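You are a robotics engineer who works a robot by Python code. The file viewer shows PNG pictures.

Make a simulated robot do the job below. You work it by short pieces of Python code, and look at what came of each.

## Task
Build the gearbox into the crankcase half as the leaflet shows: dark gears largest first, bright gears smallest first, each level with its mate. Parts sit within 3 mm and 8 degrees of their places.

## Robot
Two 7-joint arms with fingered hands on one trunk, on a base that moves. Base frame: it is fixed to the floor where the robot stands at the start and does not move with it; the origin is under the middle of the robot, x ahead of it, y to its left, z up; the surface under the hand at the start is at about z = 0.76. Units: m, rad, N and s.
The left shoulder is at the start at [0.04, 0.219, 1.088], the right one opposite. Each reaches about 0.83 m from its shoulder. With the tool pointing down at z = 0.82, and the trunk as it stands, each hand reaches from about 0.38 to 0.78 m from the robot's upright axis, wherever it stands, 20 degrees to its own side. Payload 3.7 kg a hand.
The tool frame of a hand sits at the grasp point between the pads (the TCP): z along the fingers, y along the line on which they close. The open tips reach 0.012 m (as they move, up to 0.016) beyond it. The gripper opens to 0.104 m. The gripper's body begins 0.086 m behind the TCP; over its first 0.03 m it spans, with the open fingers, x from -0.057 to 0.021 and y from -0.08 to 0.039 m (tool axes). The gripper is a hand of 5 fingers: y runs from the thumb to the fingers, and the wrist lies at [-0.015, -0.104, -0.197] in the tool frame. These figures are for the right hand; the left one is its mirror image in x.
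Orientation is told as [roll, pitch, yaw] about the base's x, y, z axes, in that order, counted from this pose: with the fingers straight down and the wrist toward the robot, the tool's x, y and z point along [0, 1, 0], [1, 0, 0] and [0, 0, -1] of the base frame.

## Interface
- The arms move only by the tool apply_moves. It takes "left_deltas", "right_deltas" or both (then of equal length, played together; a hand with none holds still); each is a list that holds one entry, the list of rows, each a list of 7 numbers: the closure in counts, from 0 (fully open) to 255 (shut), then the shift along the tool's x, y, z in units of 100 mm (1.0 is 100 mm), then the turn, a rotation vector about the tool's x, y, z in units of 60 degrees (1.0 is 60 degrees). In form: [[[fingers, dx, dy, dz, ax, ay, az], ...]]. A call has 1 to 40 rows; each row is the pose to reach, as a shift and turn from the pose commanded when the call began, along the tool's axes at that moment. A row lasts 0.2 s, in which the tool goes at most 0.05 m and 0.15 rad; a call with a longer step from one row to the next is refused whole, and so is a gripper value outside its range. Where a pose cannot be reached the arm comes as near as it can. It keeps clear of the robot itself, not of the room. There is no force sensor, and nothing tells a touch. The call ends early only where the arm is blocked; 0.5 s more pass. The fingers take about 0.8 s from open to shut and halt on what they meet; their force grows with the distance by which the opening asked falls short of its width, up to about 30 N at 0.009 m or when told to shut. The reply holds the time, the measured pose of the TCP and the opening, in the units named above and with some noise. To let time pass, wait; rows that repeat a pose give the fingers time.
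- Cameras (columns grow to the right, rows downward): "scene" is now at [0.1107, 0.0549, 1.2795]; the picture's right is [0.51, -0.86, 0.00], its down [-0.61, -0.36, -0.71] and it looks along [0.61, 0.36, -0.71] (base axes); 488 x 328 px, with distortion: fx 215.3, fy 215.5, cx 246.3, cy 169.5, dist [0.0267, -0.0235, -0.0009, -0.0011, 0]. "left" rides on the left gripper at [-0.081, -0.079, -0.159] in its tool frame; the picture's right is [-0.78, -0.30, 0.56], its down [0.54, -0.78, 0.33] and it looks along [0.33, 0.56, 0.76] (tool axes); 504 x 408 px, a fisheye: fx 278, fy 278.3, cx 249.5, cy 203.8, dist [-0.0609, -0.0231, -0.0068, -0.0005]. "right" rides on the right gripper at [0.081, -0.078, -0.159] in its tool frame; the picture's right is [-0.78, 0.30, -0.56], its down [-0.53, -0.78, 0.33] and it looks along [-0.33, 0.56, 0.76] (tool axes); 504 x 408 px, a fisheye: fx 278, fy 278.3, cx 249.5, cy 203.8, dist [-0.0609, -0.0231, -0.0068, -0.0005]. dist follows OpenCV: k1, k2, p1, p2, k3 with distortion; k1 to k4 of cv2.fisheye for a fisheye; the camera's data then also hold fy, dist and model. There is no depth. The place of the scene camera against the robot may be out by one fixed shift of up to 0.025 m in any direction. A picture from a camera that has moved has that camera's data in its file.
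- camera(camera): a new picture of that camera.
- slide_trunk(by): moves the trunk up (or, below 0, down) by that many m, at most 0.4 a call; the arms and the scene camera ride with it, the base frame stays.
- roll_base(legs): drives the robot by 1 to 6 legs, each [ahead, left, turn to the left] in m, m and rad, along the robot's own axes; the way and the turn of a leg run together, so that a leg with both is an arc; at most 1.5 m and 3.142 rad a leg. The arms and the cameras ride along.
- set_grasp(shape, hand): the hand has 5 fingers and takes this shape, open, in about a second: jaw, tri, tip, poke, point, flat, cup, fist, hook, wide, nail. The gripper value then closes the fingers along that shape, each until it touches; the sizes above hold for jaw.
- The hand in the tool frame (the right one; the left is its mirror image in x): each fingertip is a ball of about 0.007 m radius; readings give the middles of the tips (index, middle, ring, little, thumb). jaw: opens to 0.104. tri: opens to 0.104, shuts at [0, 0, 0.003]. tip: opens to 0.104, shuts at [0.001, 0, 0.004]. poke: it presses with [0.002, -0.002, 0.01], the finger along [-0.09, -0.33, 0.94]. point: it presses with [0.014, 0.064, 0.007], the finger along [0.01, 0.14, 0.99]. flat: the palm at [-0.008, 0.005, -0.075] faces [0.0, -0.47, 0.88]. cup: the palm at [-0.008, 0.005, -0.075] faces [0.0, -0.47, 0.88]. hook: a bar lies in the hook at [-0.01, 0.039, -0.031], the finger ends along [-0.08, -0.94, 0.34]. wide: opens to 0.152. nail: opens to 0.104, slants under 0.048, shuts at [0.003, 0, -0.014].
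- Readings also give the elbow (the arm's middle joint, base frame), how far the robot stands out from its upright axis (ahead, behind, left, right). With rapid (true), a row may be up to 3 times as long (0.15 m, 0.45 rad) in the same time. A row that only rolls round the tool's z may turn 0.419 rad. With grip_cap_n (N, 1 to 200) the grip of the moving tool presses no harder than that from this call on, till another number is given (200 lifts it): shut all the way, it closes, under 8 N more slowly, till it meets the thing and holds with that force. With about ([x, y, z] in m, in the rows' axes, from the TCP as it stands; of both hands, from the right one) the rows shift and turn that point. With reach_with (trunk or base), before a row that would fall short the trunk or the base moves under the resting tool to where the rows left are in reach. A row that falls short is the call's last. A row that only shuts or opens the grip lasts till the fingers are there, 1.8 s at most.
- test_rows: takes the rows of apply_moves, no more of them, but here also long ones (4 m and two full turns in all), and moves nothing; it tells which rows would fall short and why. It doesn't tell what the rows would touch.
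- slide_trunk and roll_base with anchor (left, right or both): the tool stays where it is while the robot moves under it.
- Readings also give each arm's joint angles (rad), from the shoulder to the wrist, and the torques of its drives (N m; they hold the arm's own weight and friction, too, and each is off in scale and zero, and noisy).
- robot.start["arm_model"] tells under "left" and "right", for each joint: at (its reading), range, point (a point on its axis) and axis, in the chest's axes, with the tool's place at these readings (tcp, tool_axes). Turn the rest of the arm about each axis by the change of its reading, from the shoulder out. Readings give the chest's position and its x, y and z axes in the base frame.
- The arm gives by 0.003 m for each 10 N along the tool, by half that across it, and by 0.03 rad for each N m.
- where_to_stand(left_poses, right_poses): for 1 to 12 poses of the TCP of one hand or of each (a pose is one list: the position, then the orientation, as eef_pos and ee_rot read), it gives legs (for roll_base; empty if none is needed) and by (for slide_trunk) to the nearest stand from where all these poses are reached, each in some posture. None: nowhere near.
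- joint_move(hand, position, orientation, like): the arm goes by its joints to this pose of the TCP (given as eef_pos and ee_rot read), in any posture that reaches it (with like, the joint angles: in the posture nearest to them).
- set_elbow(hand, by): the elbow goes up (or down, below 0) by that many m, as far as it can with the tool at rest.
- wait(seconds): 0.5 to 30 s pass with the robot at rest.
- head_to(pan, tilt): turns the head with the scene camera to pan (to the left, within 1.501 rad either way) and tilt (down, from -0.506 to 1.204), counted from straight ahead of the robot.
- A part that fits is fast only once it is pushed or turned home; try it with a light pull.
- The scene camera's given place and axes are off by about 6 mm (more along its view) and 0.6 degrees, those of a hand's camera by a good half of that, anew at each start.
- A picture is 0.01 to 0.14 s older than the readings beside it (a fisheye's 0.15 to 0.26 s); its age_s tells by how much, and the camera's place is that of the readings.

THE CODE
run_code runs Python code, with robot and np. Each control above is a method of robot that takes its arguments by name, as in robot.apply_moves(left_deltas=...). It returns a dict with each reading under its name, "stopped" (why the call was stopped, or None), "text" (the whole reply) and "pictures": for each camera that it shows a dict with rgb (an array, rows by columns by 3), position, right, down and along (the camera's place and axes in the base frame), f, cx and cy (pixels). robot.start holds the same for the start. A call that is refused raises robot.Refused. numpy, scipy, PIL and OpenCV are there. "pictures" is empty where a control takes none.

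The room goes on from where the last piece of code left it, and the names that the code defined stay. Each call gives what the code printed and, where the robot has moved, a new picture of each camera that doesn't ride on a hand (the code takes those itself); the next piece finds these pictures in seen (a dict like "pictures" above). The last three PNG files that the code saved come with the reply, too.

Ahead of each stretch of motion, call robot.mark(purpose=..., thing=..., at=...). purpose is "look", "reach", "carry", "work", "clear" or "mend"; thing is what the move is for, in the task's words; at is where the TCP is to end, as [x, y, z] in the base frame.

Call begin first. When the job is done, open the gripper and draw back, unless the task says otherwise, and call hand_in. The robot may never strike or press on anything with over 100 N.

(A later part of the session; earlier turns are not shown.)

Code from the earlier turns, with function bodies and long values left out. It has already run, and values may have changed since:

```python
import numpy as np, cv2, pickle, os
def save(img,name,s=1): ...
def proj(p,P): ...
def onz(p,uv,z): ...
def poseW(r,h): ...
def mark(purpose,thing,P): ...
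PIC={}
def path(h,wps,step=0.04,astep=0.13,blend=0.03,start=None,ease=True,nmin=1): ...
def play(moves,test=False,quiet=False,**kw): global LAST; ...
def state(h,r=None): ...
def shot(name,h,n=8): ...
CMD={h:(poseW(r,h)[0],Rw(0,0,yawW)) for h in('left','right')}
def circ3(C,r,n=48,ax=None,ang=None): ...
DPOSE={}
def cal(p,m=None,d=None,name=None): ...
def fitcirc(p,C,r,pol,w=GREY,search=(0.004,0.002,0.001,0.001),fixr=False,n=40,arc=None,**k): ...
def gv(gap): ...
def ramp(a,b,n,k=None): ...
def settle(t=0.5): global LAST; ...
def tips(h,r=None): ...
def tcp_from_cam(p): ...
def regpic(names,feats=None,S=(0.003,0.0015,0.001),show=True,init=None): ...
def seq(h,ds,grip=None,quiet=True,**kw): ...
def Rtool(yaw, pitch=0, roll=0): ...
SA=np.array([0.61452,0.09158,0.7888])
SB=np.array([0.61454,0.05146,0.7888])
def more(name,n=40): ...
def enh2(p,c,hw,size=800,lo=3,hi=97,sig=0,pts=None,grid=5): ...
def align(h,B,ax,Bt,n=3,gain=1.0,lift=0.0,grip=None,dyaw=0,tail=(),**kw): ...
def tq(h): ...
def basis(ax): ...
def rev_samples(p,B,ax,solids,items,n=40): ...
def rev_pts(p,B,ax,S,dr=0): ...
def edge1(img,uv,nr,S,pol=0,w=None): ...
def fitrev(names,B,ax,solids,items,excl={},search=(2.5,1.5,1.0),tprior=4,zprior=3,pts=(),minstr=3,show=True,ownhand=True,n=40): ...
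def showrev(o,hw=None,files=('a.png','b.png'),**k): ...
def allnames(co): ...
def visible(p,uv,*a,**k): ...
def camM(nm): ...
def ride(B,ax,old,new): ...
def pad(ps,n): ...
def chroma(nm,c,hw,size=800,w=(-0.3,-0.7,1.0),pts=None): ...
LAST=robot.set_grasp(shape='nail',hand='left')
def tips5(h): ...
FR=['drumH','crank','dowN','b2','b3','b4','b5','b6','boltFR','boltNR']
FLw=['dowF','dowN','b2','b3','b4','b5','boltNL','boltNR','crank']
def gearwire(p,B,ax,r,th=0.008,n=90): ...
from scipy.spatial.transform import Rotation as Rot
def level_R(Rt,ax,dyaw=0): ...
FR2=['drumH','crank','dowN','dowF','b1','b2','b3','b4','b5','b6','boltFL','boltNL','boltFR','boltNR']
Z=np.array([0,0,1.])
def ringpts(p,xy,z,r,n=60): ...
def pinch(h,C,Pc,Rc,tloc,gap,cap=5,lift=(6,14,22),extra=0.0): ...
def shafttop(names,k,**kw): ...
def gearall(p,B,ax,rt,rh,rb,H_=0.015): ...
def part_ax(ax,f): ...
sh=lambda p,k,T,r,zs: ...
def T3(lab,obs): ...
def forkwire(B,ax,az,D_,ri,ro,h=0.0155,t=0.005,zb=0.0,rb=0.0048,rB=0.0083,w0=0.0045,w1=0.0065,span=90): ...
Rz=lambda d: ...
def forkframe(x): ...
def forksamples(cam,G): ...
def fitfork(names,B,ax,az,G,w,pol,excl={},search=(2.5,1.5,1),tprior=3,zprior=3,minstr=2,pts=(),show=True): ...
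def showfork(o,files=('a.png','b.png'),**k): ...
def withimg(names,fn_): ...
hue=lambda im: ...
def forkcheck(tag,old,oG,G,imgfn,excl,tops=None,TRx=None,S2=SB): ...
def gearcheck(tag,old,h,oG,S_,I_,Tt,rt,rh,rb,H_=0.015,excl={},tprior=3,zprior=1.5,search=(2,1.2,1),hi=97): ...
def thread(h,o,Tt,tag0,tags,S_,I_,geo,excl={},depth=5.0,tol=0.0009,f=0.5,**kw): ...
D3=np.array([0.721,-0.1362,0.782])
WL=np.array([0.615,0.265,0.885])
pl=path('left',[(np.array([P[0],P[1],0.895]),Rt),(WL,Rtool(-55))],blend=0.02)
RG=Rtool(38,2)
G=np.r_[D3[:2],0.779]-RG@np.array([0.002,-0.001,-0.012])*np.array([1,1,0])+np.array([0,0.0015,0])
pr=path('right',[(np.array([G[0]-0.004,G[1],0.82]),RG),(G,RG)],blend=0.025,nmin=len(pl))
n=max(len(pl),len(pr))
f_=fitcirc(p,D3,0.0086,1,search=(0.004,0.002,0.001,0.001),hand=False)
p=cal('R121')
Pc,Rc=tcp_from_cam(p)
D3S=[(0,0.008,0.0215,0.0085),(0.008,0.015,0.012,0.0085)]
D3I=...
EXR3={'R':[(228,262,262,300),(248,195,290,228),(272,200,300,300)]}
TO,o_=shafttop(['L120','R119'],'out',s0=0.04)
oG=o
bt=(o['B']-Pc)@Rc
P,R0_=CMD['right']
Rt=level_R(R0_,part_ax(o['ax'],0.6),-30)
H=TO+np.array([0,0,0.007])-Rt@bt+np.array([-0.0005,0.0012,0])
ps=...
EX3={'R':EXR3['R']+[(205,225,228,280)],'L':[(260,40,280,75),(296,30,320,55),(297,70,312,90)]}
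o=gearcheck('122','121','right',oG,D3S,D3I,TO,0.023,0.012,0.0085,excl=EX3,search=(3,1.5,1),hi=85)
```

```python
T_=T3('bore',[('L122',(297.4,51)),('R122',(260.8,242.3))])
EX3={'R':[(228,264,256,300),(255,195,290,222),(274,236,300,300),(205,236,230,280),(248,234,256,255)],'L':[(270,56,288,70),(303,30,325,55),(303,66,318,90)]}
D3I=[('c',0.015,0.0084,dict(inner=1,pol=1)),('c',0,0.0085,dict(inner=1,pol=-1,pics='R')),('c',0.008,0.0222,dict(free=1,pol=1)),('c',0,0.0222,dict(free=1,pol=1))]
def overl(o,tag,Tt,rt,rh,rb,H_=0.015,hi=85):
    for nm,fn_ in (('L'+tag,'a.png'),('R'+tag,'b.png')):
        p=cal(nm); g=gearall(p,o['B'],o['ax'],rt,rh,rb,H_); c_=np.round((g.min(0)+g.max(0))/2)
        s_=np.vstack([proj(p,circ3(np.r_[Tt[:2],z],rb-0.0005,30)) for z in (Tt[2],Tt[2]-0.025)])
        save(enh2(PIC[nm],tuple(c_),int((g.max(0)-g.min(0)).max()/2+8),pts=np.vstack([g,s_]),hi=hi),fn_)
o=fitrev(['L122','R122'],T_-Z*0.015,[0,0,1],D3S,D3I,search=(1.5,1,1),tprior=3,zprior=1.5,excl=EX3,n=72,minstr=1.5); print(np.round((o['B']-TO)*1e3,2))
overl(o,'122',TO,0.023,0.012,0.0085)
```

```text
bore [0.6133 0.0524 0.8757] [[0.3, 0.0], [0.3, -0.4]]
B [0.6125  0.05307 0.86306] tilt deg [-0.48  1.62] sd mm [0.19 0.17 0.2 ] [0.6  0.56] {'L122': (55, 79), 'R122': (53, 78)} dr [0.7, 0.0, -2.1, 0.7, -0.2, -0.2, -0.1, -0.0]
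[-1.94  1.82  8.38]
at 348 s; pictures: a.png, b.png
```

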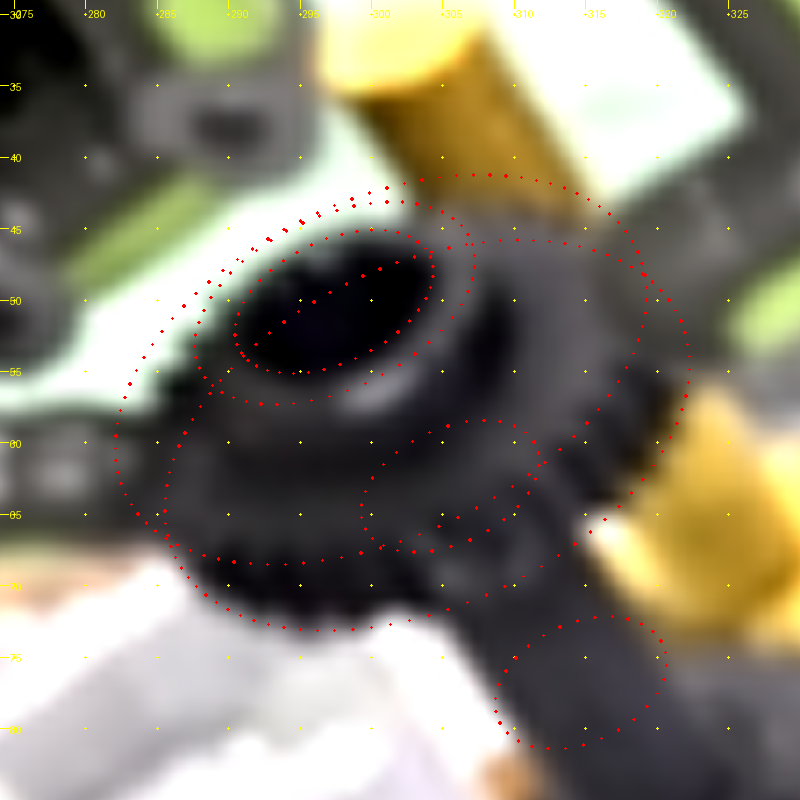

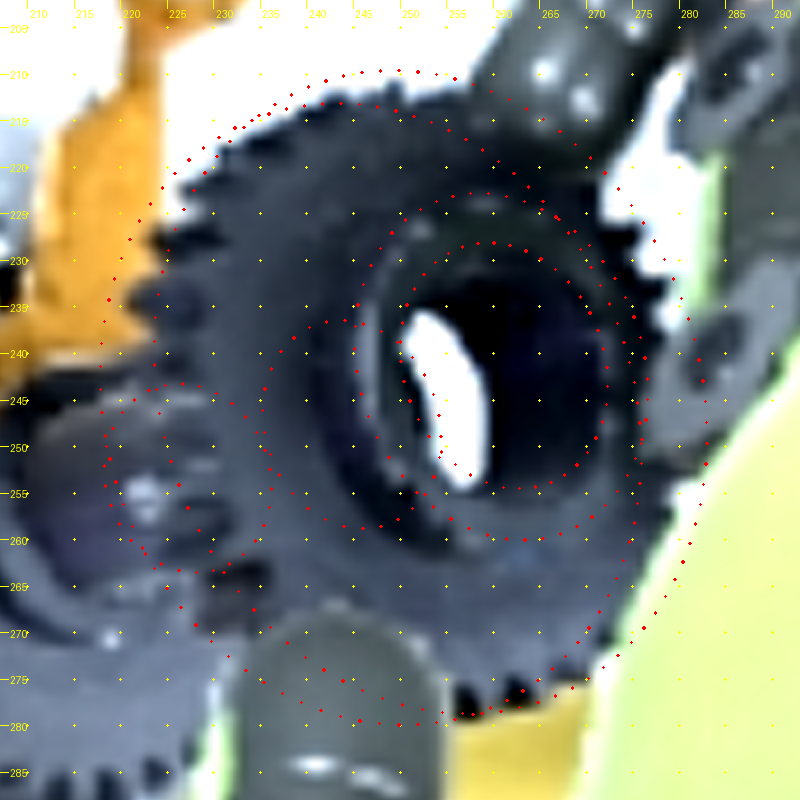

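```python
D3J=[('c',0,0.0084,dict(inner=1,pol=-1,pics='R')),('c',0.008,0.0222,dict(pol=1)),('c',0,0.0222,dict(pol=1)),('c',0.015,0.012,dict(pol=1,pics='L'))]
EX3={'R':[(228,264,256,300),(255,195,290,222),(274,236,300,300),(205,238,232,280)],'L':[(270,56,288,68),(314,30,325,55),(303,66,315,90)]}
o=fitrev(['L122','R122'],T_-Z*0.015,[0,0,1],D3S,D3J,search=(2,1.2,1),tprior=3,zprior=2,excl=EX3,n=96,minstr=3,pts=[('L122',(297.4,51),0.015,1),('R122',(260.8,242.3),0.015,1)]); print(np.round((o['B']-TO)*1e3,2))
showrev(o,hi=90,hw=36)
```

```text
B [0.6136  0.05198 0.86057] tilt deg [-0.65 -1.49] sd mm [0.2  0.18 0.26] [0.47 0.48] {'L122': (72, 80), 'R122': (54, 69)} dr [-0.0, 0.1, 0.3, -0.1, 0.4, 0.7, 0.4, 0.0]
[-0.84  0.73  5.89]
at 348 s; pictures: a.png, b.png
```

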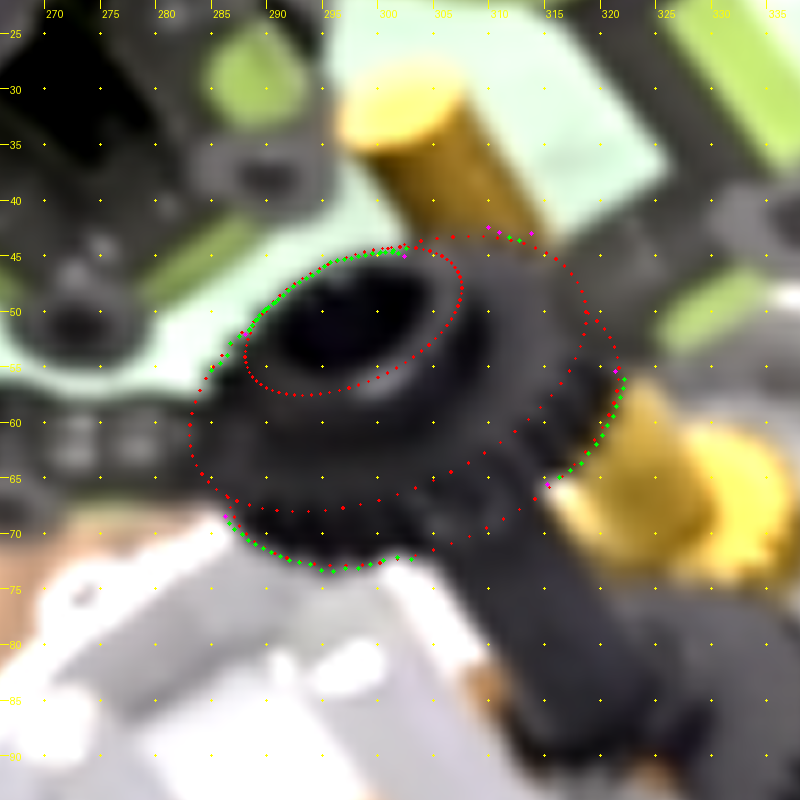

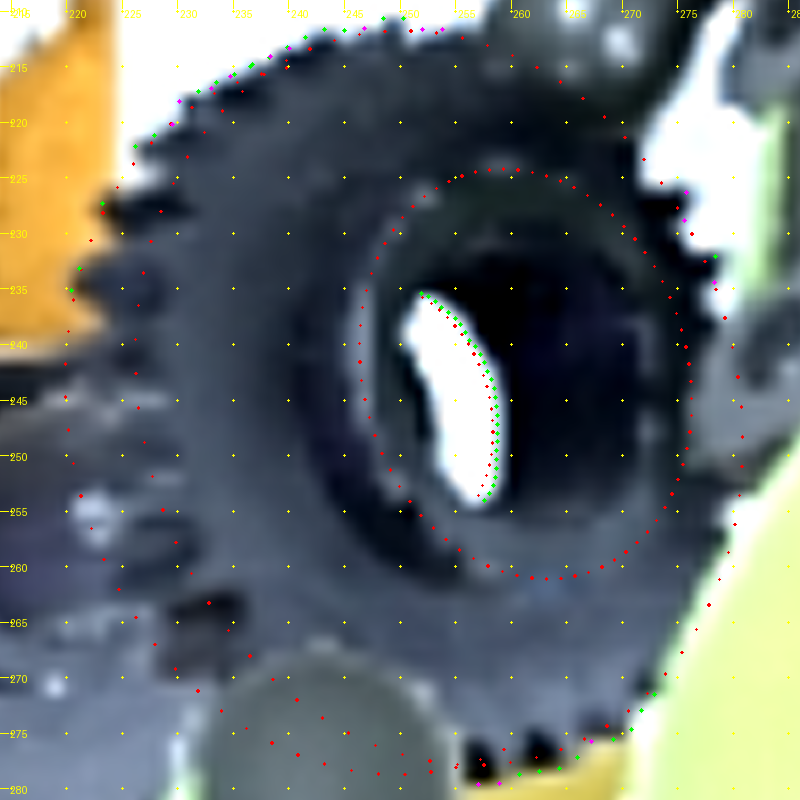

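```python
EX3={'R':[(228,264,256,300),(255,195,290,222),(274,236,300,300),(205,238,232,280)],'L':[(270,56,290,72),(314,30,328,58),(303,68,317,92)]}
align('right',o['B'],part_ax(o['ax'],0.6),TO+np.array([0,0,0.002]),n=2)
o=gearcheck('123','122','right',o,D3S,D3J,TO,0.023,0.012,0.0085,excl=EX3,tprior=1.5,zprior=1,hi=85)
d=(o['B']-TO)*1e3
def goin(h,d,depth=5.0,g=0.85):
    c=-g*d[:2]; tot=d[2]+depth; print(tq(h)); seq(h,[[c[0],c[1],-z] for z in (min(0.6,d[2]*0.3),tot*0.35,tot*0.7,tot)]); print(tq(h))
if np.hypot(d[0],d[1])<1.4:
    goin('right',d)
    o=gearcheck('124','123','right',o,D3S,D3J[1:],TO,0.023,0.012,0.0085,excl=EX3,tprior=1.5,zprior=2,hi=85)
```

```text
right t 349.1 P [0.6131 0.048  0.8501] rpy [-0.9  1.1  7.9] err mm [-1.6 -1.5 -0.7] deg [ 0.12 -0.15 -0.07] gap 0.0375 q [1.473, 0.476, -1.59, 1.93, 0.852, -1.405, 1.365]
ride [-0.22 -0.2   2.24] [-0.53 -0.89]
B [0.61437 0.05099 0.85684] tilt deg [-1.27 -1.78] sd mm [0.24 0.21 0.31] [0.59 0.57] {'L123': (42, 44), 'R123': (36, 44)} dr [-0.0, -0.1, 0.2, -0.2, 0.3, 0.6, 0.5, 0.0]
fit [-0.07 -0.27  2.16]
{'right_joint torques': [16.1, -0.3, 6.8, 1.0, -0.9, 0.2, -0.1]}
right t 350.9 P [0.6149 0.049  0.8426] rpy [-0.9  1.1  7.9] err mm [ 0.2 -0.7 -1. ] deg [ 0.12 -0.15 -0.07] gap 0.0366 q [1.459, 0.476, -1.597, 1.927, 0.834, -1.398, 1.368]
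{'right_joint torques': [14.6, 0.2, 6.2, 0.9, -0.6, -0.0, -0.1]}
ride [-0.56 -0.13 -4.95] [-1.34 -1.81]
B [0.61501 0.0519  0.84725] tilt deg [-3.91 -1.56] sd mm [0.27 0.26 0.33] [0.72 0.7 ] {'L124': (37, 49), 'R124': (18, 28)} dr [0.1, 0.4, 0.2, 0.1, -0.1, 0.0]
fit [ 0.58  0.64 -7.44]
at 351 s; pictures: scene, a.png, b.png
```

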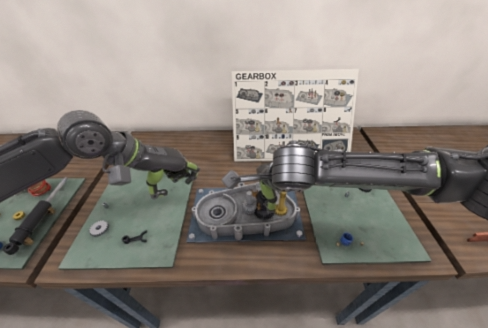

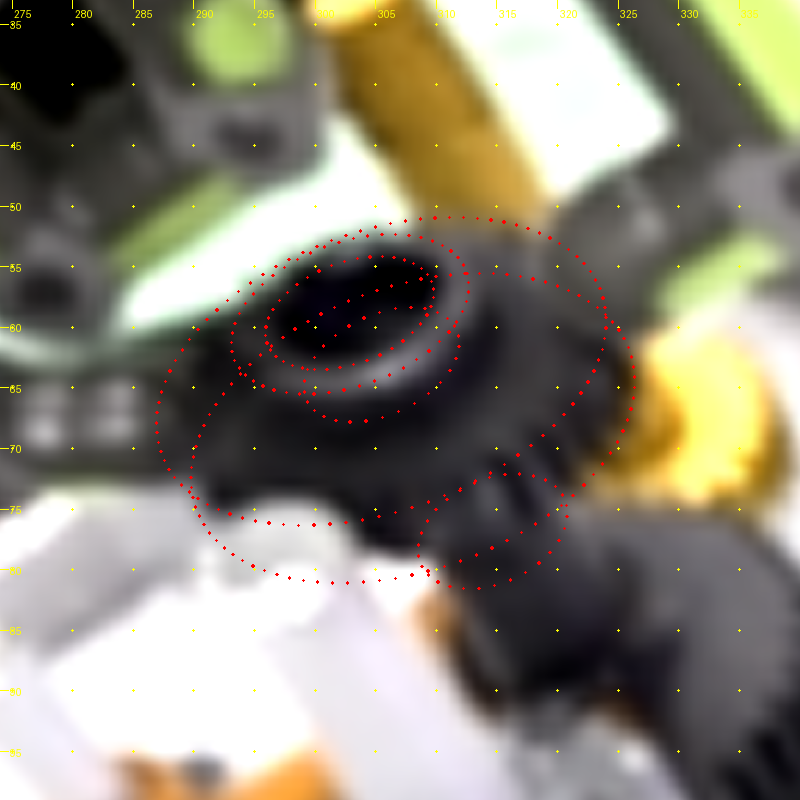

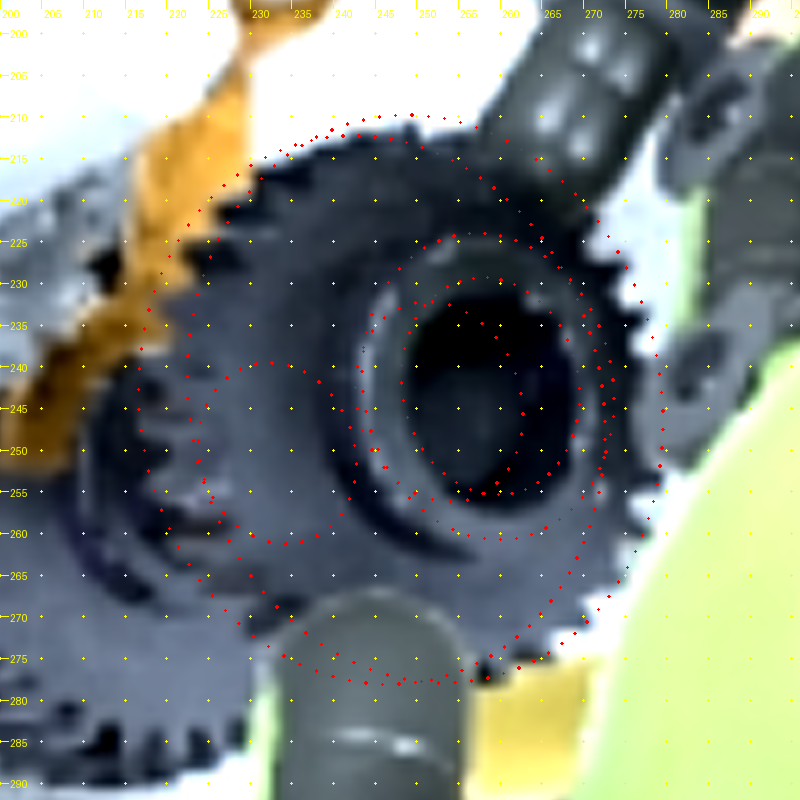

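```python
P,Rt=CMD['right']
rows=[(P+np.array(d)*1e-3,Rt) for d in ([0,0,-3],[0,0,-6.5],[0,0,-6.5])]
play({'right':(rows,[255]*2+[gv(0.0475)])},quiet=True); settle(); state('right'); print(tq('right'))
shot('L125','left',16); shot('R125','right',16)
regpic(['L125'],feats=FLw,show=False); regpic(['R125'],feats=FR2,show=False)
cR,cL=cal('R125'),cal('L125')
Bx=np.r_[SB[:2],0.8138]
save(np.hstack([enh2(PIC['R125'],(228,245),52,size=700,pts=gearall(cR,Bx,Z,0.023,0.012,0.0085),hi=90),enh2(PIC['L125'],(315,82),38,size=700,pts=gearall(cL,Bx,Z,0.023,0.012,0.0085))]),'a.png')
```

```text
right t 353.0 P [0.6134 0.0486 0.8361] rpy [-1.1  1.3  7.9] err mm [-1.2 -1.1 -1. ] deg [-0.19 -0.02 -0.12] gap 0.0473 q [1.447, 0.476, -1.604, 1.923, 0.822, -1.393, 1.37]
{'right_joint torques': [15.5, 0.2, 6.5, 1.3, -0.8, 0.1, -0.1]}
at 353 s; pictures: scene, a.png
```

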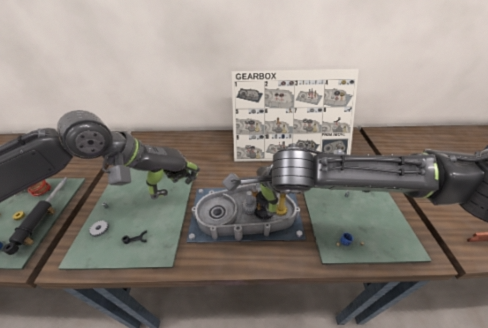

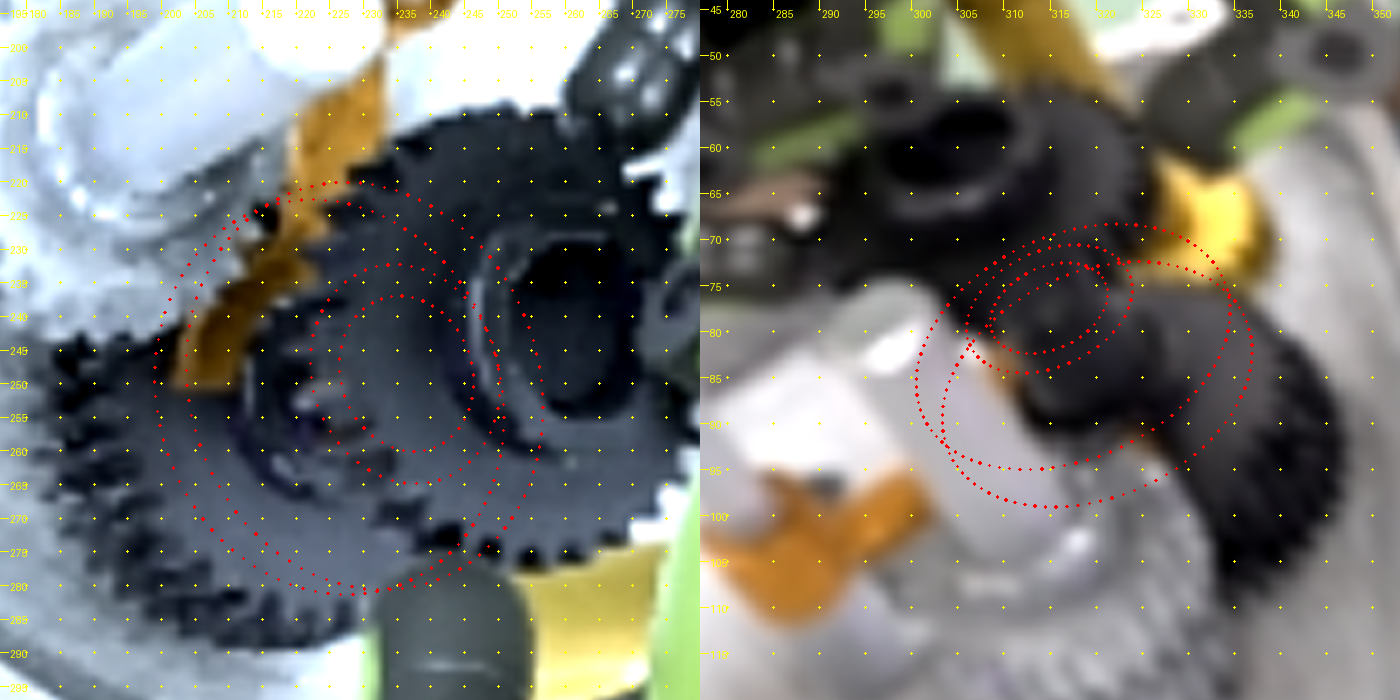

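```python
save(enh2(PIC['R125'],(253,243),45,hi=88),'c.png')
T_=T3('bore',[('L125',(303.8,59.8)),('R125',(262.5,241.5))])
EX3={'R':[(228,272,256,300),(257,190,290,216),(274,226,300,300),(205,232,232,280)],'L':[(270,50,304,60),(270,56,294,76),(324,30,340,64),(285,72,325,92)]}
o=fitrev(['L125','R125'],T_-Z*0.015,[0,0,1],D3S,D3J[1:]+[('c',0.015,0.0088,dict(inner=1,pol=1))],search=(3,2,1.2,1),tprior=6,zprior=2,excl=EX3,n=96,minstr=2.5,pts=[('L125',(303.8,59.8),0.015,1),('R125',(262.5,241.5),0.015,1)]); print(np.round((o['B']-TO)*1e3,2))
overl(o,'125',TO,0.023,0.012,0.0085)
print(np.round(tips('right'),4))
```

```text
bore [0.6138 0.0511 0.8599] [[0.1, 0.0], [0.1, -0.2]]
B [0.61417 0.0523  0.84513] tilt deg [-3.6  -4.22] sd mm [0.17 0.16 0.19] [0.44 0.41] {'L125': (87, 112), 'R125': (91, 124)} dr [0.4, 0.2, 0.0, -0.4, 0.7, 0.4, -0.0, -0.3]
[-0.26  1.05 -9.55]
[[0.645  0.0541 0.849 ]
 [0.6111 0.0408 0.8845]
 [0.5827 0.0439 0.8507]]
at 353 s; pictures: c.png, a.png, b.png
```

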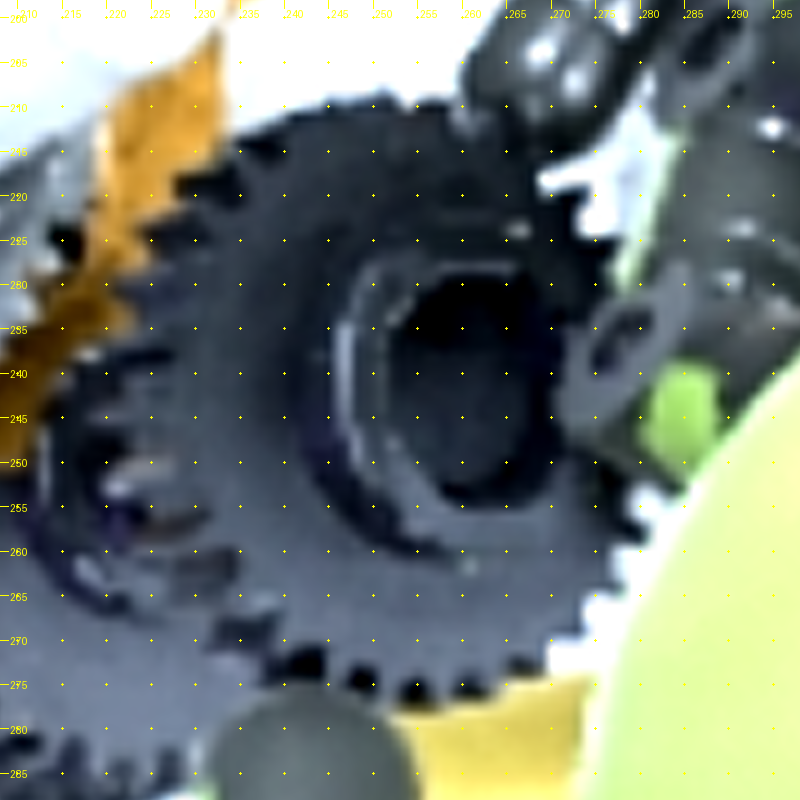

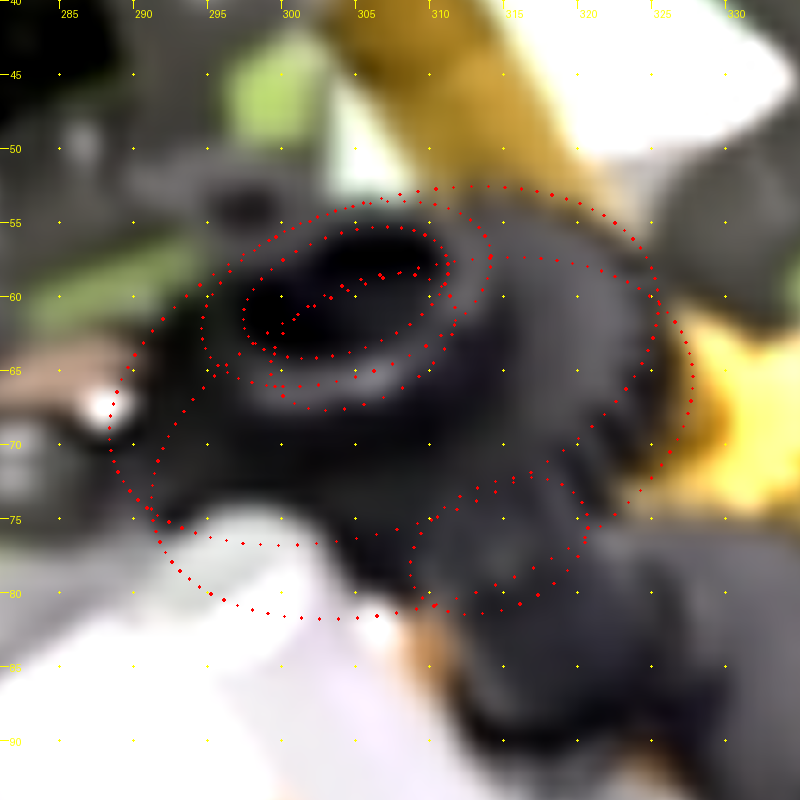

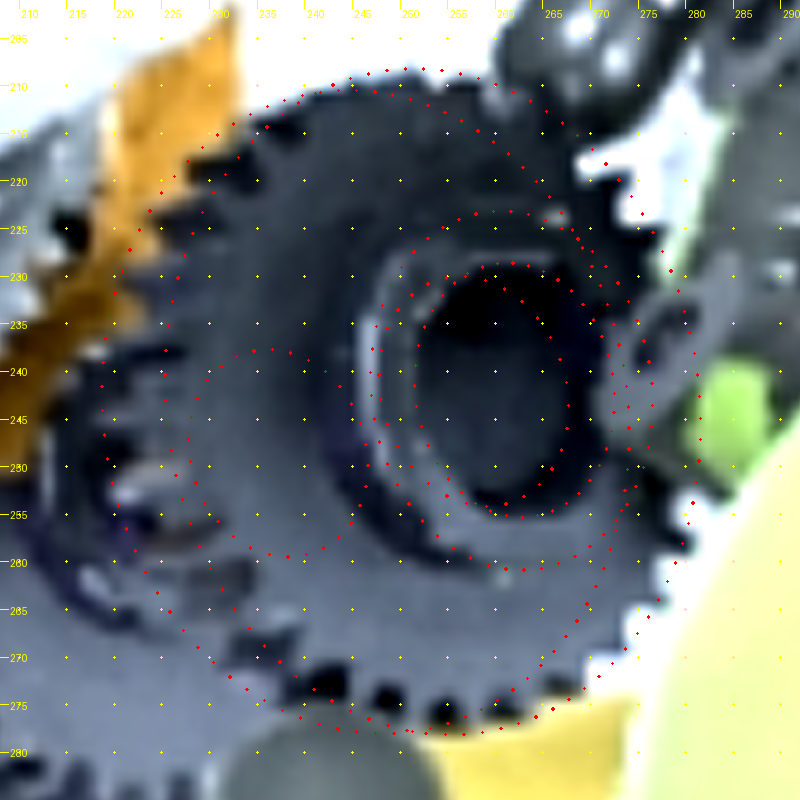

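```python
P,Rt=CMD['right']; ti=tips('right')[0]; Pc,Rc=tcp_from_cam(cal('R125'))
hi_=-o['ax'][:2]/np.linalg.norm(o['ax'][:2]); Tt=o['B']+o['ax']*0.015
tgt=Tt[:2]+hi_*0.009+Rt[:2,1]*0.004
tipw=Pc+Rc@np.array([0.0005,0.0305,-0.0135]); sft=np.r_[tgt-tipw[:2],0]; print(np.round(sft*1e3,1),np.round(tipw,4),np.round(ti,4))
zc=Tt[2]+0.001-0.0068+(P-Pc)[2]; print(zc)
mark('mend','third dark gear',np.r_[(P+sft)[:2],zc-0.003])
rows=[(P+np.array([0,0,0.012]),Rt),(np.r_[P[:2],zc+0.006],Rt),(np.r_[(P+sft*0.6)[:2],zc+0.007],Rt),(np.r_[(P+sft)[:2],zc+0.005],Rt),(np.r_[(P+sft)[:2],zc+0.001],Rt),(np.r_[(P+sft)[:2],zc-0.002],Rt),(np.r_[(P+sft)[:2],zc-0.004],Rt)]
play({'right':(rows,gv(0.0475))},quiet=True); settle(); state('right'); print(tq('right'))
shot('L126','left',16); shot('R126','right',16)
regpic(['L126'],feats=FLw,show=False); regpic(['R126'],feats=FR2,show=False)
cR,cL=cal('R126'),cal('L126')
g=gearall(cR,Bx,Z,0.023,0.012,0.0085)
save(np.hstack([enh2(PIC['R126'],tuple(np.round(g.mean(0))+np.array([12,0])),52,size=700,pts=g,hi=90),enh2(PIC['L126'],(315,78),38,size=700,pts=gearall(cL,Bx,Z,0.023,0.012,0.0085))]),'a.png')
```

```text
[-21.7   5.9   0. ] [0.6447 0.0527 0.8499] [0.645  0.0541 0.849 ]
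0.8542269304557775
right t 355.2 P [0.5929 0.0542 0.8492] rpy [-1.1  1.4  7.9] err mm [-0.1 -1.5 -1. ] deg [-0.21  0.09 -0.12] gap 0.0473 q [1.463, 0.466, -1.597, 1.993, 0.833, -1.452, 1.424]
{'right_joint torques': [15.0, 0.3, 6.6, 0.7, -0.8, 0.1, -0.1]}
at 355 s; pictures: scene, a.png
```

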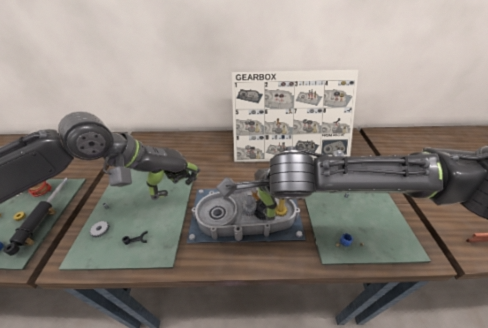

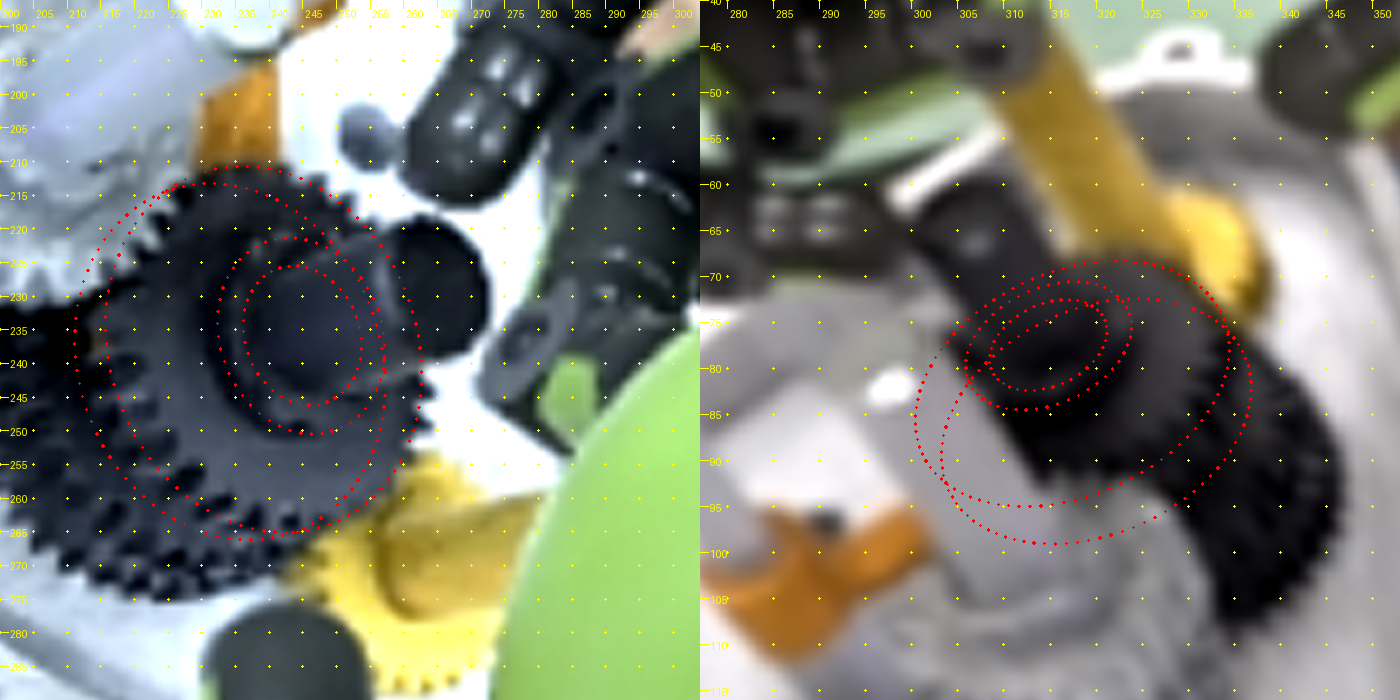

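```python
P,R0_=CMD['right']; WR=np.array([0.62,-0.135,0.885])
pr=path('right',[(np.array([P[0],P[1],0.905]),R0_),(np.array([0.61,-0.06,0.905]),Rtool(32)),(WR,Rtool(50))],blend=0.02)
KB=np.array([0.5468,0.4066,0.783])
RG=Rtool(34,2); G=np.r_[KB[:2],0.784]-RG@np.array([-0.0025,-0.001,-0.012])*np.array([1,1,0])
pl=path('left',[(np.array([0.575,0.345,0.86]),Rtool(-10,1)),(np.r_[G[:2],0.815],RG),(G,RG)],blend=0.015,astep=0.14)
n=max(len(pl),len(pr)); print(len(pl),len(pr))
mv={'left':(pad(pl,n),ramp(gv(0.045),gv(0.030),n,4)),'right':(pad(pr,n),gv(0.0475))}
mark('reach','black fork',np.r_[G[:2],0.763])
play(mv,quiet=True); settle(); state('left'); state('right'); print(LAST['stopped'])
shot('L127','left',16); shot('R127','right',24); regpic(['R127'],feats=FR,show=False)
p=cal('L127'); Pc,Rc=tcp_from_cam(p); print(np.round((CMD['left'][0]-Pc)*1e3,1))
W_=forkwire(np.r_[KB[:2],0.7672],Z,-75.8,0.0468,0.011,0.0165,h=0.0158)
save(enh2(PIC['L127'],(280,240),55,pts=proj(p,W_),hi=80),'b.png')
cR=cal('R127')
save(enh2(PIC['R127'],(182,78),45,pts=np.vstack([ringpts(cR,SB,0.8218,0.023),ringpts(cR,SB,0.8288,0.012),ringpts(cR,SA,0.8218,0.019),ringpts(cR,SA,0.8288,0.0103)]),hi=90),'a.png')
```

```text
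14 10
left t 358.9 P [0.544  0.4098 0.7835] rpy [ 0.1  2.2 33.9] err mm [-1.9  0.8 -0.5] deg [-0.08  0.23 -0.13] gap 0.0307 q [1.061, 1.258, -1.41, 2.222, 0.635, -1.44, 1.67]
right t 358.9 P [ 0.6204 -0.1366  0.8837] rpy [ 0.1 -0.1 49.8] err mm [ 0.4 -1.6 -1.3] deg [ 0.08  0.01 -0.2 ] gap 0.0473 q [1.419, 1.082, -1.417, 1.833, 1.607, -0.969, -0.166]
None
[-0.1 -0.   0.7]
at 359 s; pictures: scene, b.png, a.png
```

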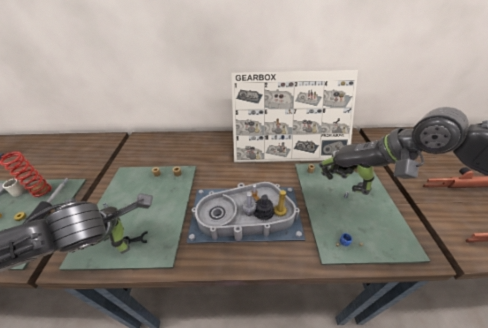

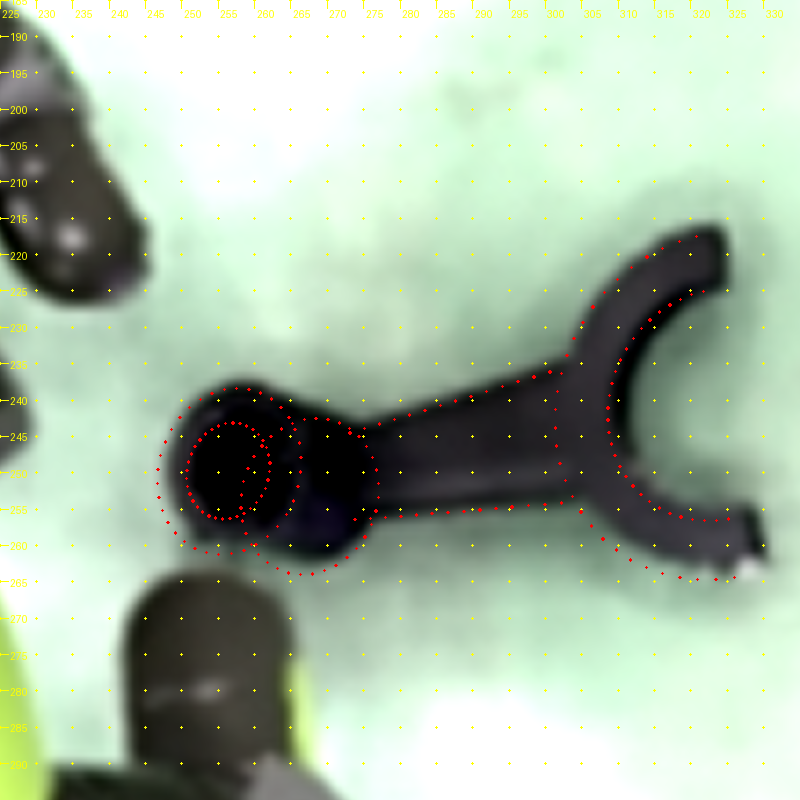

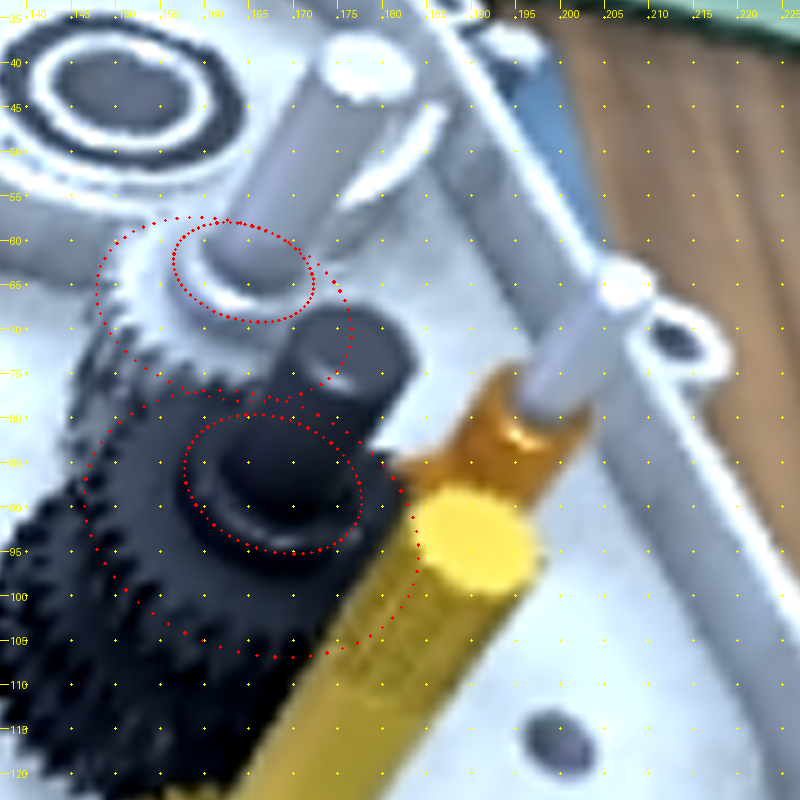

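```python
save(enh2(PIC['L127'],(257,250),70),'a.png')
save(np.clip(PIC['L127']['rgbf'],0,255).astype(np.uint8),'b.png',2)
```

```text
at 359 s; pictures: a.png, b.png
```

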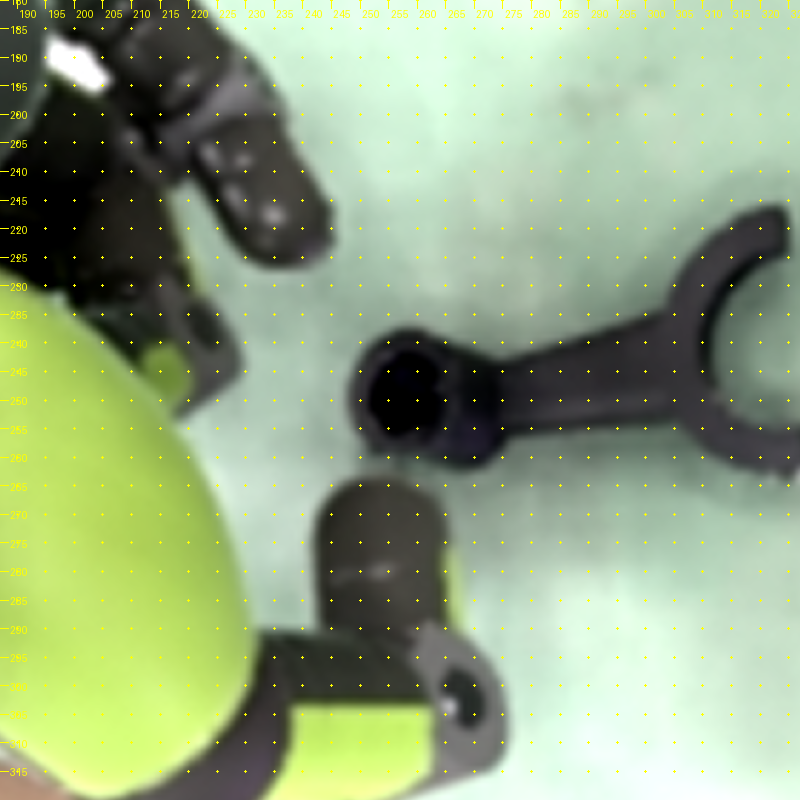

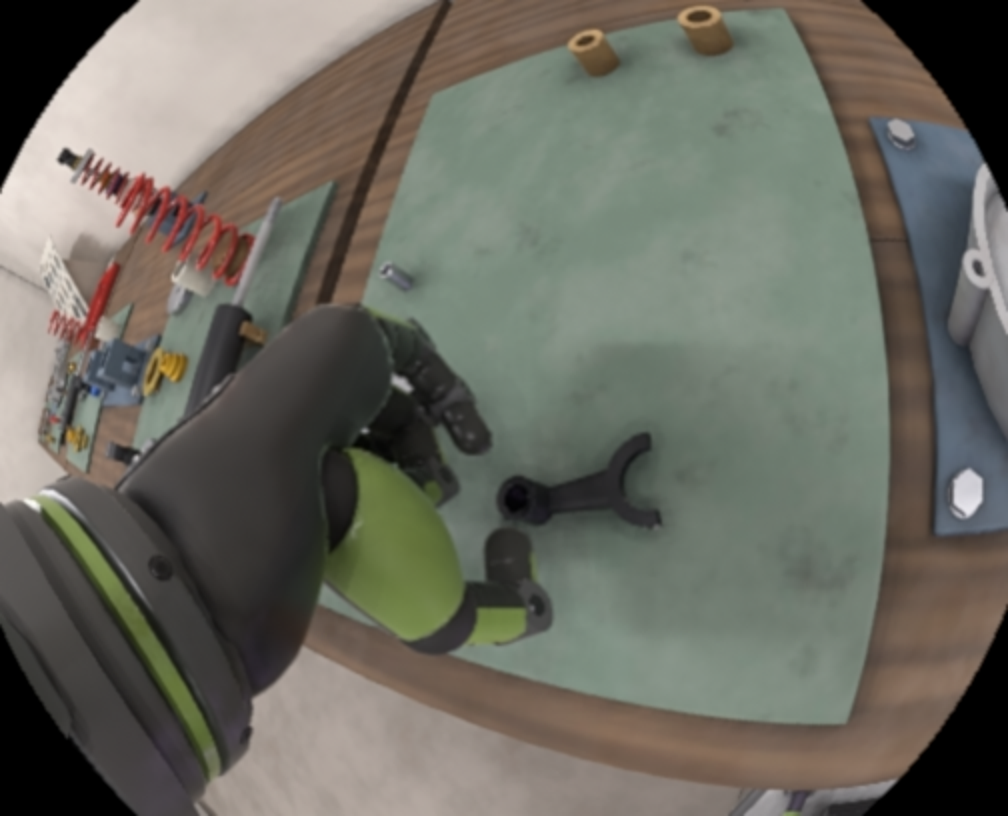

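```python
p=cal('L127')
X=onz(p,(257.5,248.7),0.7828); print(X,Pc,np.round(CMD['left'][0],4))
mark('reach','black fork',[X[0],X[1],0.7625])
Gf=pinch('left',X,Pc,Rc,(-2.3,-1.0,-20.5),0.030,cap=7)
mark('carry','black fork',[0.6585,0.0756,0.83])
seq('left',[[0,0,5],[0,0,13],[0,0,22]])
shot('L128','left',16)
save(enh2(PIC['L128'],(280,245),70),'a.png')
```

```text
[0.54766789 0.40589406 0.7828    ] [0.54600288 0.40903864 0.78331357] [0.5459 0.409  0.784 ]
left t 361.5 P [0.5464 0.4084 0.7624] rpy [ 0.1  2.1 33.9] err mm [-0.1  0.5 -0.6] deg [-0.02  0.13 -0.13] gap 0.0124 q [1.094, 1.243, -1.492, 2.196, 0.606, -1.405, 1.702]
{'left_joint torques': [8.3, 4.6, 5.0, 1.6, -0.4, -0.1, -0.2]}
left t 363.0 P [0.5456 0.4082 0.7858] rpy [ 0.1  2.1 33.9] err mm [-0.8  0.3  0.8] deg [-0.02  0.13 -0.13] gap 0.0118 q [1.129, 1.26, -1.457, 2.229, 0.661, -1.447, 1.674]
at 363 s; pictures: scene, a.png
```

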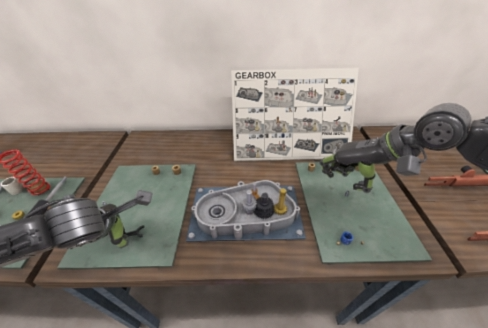

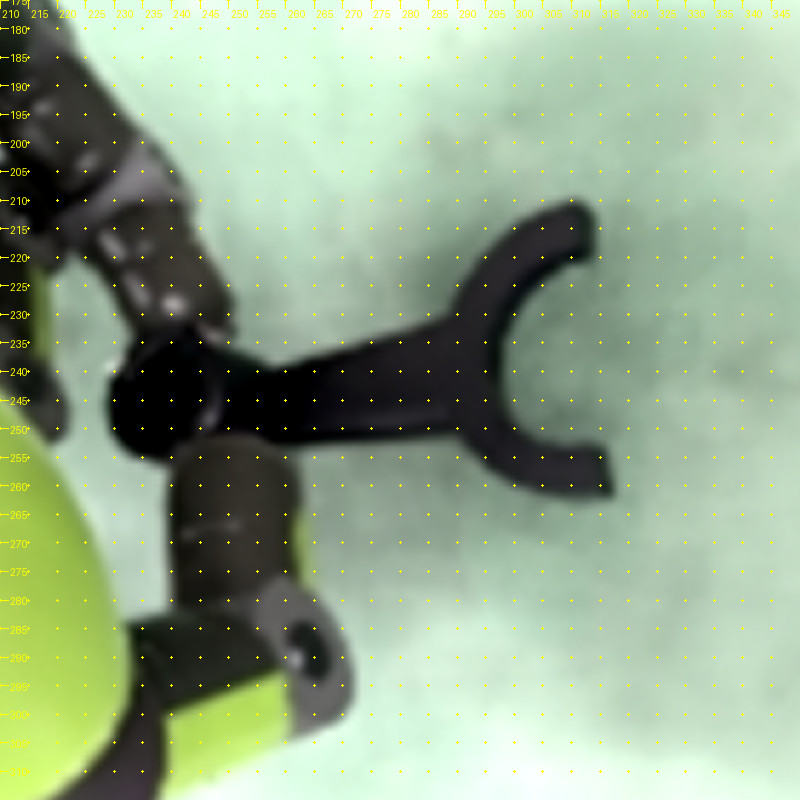

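```python
more('L128',30); more('L127',0) if False else None
GK=dict(D=0.0468,ri=0.011,ro=0.0165,h=0.0158,t=0.005,rB=0.008,w0=0.0045,w1=0.006)
DPOSE['L128']=DPOSE.get('L128',np.zeros(6)); DPOSE['L127']=DPOSE.get('L127',np.zeros(6))
print(DPOSE['L127'],DPOSE['L128'])
# on the mat first
B0=np.r_[X[:2],0.7672]
o0=fitfork(['L127'],B0,np.array([0,0,1.]),-75.8,GK,None,+1,excl={'L':[(240,262,270,300)]},tprior=0.2,zprior=0.2)
showfork(o0,files=('a.png',))
P1,R1=tcp_from_cam(cal('L128')) if False else poseW(LAST,'left')
Bp=o0['B']+np.array([0,0,0.0228]); 
o1=fitfork(['L128'],Bp,np.array([0,0,1.]),o0['az'],GK,None,+1,excl={'L':[(236,250,266,300),(225,200,253,238)]},tprior=4,zprior=1.0)
showfork(o1,files=('b.png',))
print((o1['B']-P1)@R1*1e3)
```

```text
[0. 0. 0. 0. 0. 0.] [0. 0. 0. 0. 0. 0.]
B [0.54781 0.40615 0.76713] tilt [0.03 0.03] az -75.47 sd [0.07 0.15 0.19] [0.19 0.2  0.13] [(91, 100)] dr [-0.2 -0.   0.3 -0.   0. ]
B [0.54705 0.40716 0.78857] tilt [3.52 3.43] az -76.66 sd [0.19 0.61 0.68] [1.05 1.36 0.41] [(74, 76)] dr [-0.  -0.2  0.1  0.1 -0.1]
[-1.63575382  0.51067401 -2.79297813]
at 363 s; pictures: a.png, b.png
```

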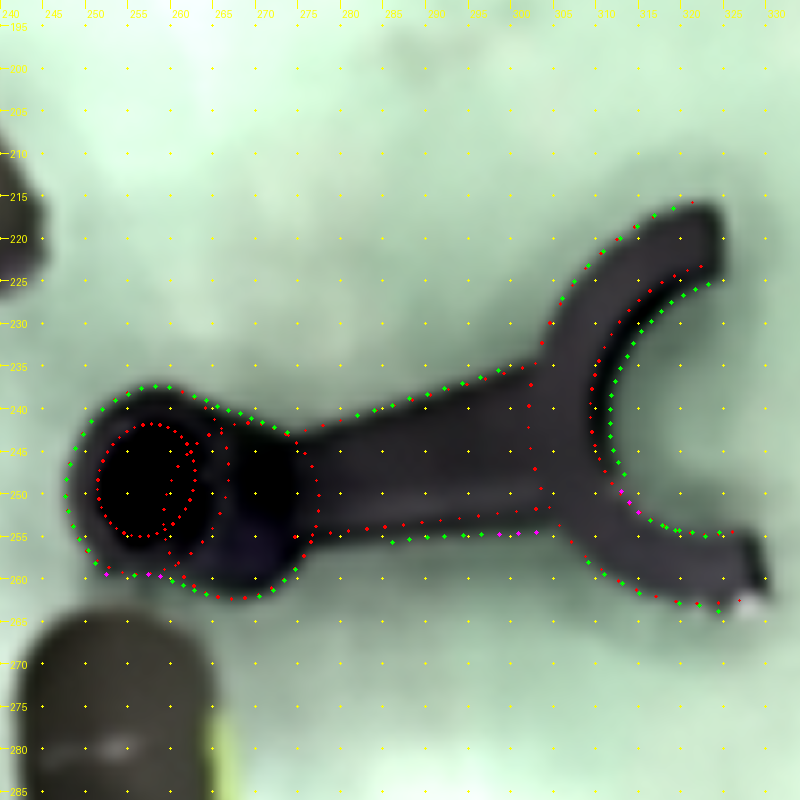

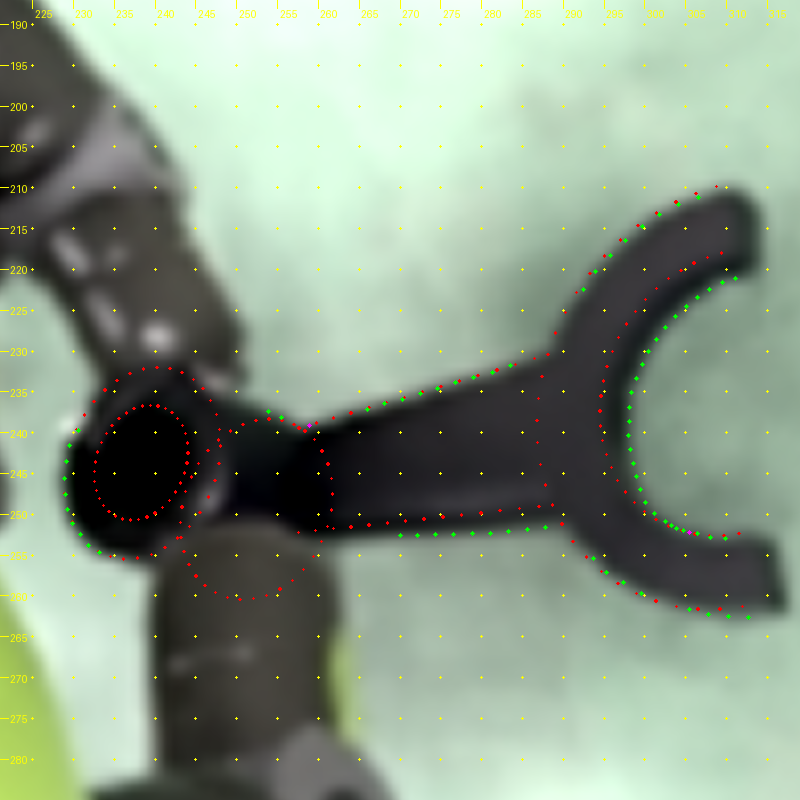

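```python
loc=(o1['B']-P1)@R1
Rt=level_R(CMD['left'][1],part_ax(o1['ax'],0.6),dyaw=160-360-o1['az'])
Bt=np.array([0.6585,0.0756,0.876]); Pt=Bt-Rt@loc; print(Pt)
P0,R0=CMD['left']
def slerpR(Ra,Rb,f): return Rot.from_rotvec(Rot.from_matrix(Rb@Ra.T).as_rotvec()*f).as_matrix()@Ra
wps=[(np.array([0.56,0.385,0.86]),slerpR(R0,Rt,0.2)),(np.array([0.625,0.22,0.895]),slerpR(R0,Rt,0.65)),(Pt+[0,0.01,0.012],Rt),(Pt,Rt)]
ps=path('left',wps)
print(len(ps))
r=play({'left':(ps,None)},test=True)
```

```text
[0.66015578 0.07608662 0.87321454]
19
every row is in reach
left fingertips at the last pose, as now bent (base frame): [[0.57, 0.334, 0.887], [0.573, 0.353, 0.932], [0.586, 0.362, 0.94], [0.597, 0.368, 0.944], [0.558, 0.359, 0.888]]
at 363 s; pictures: scene
```

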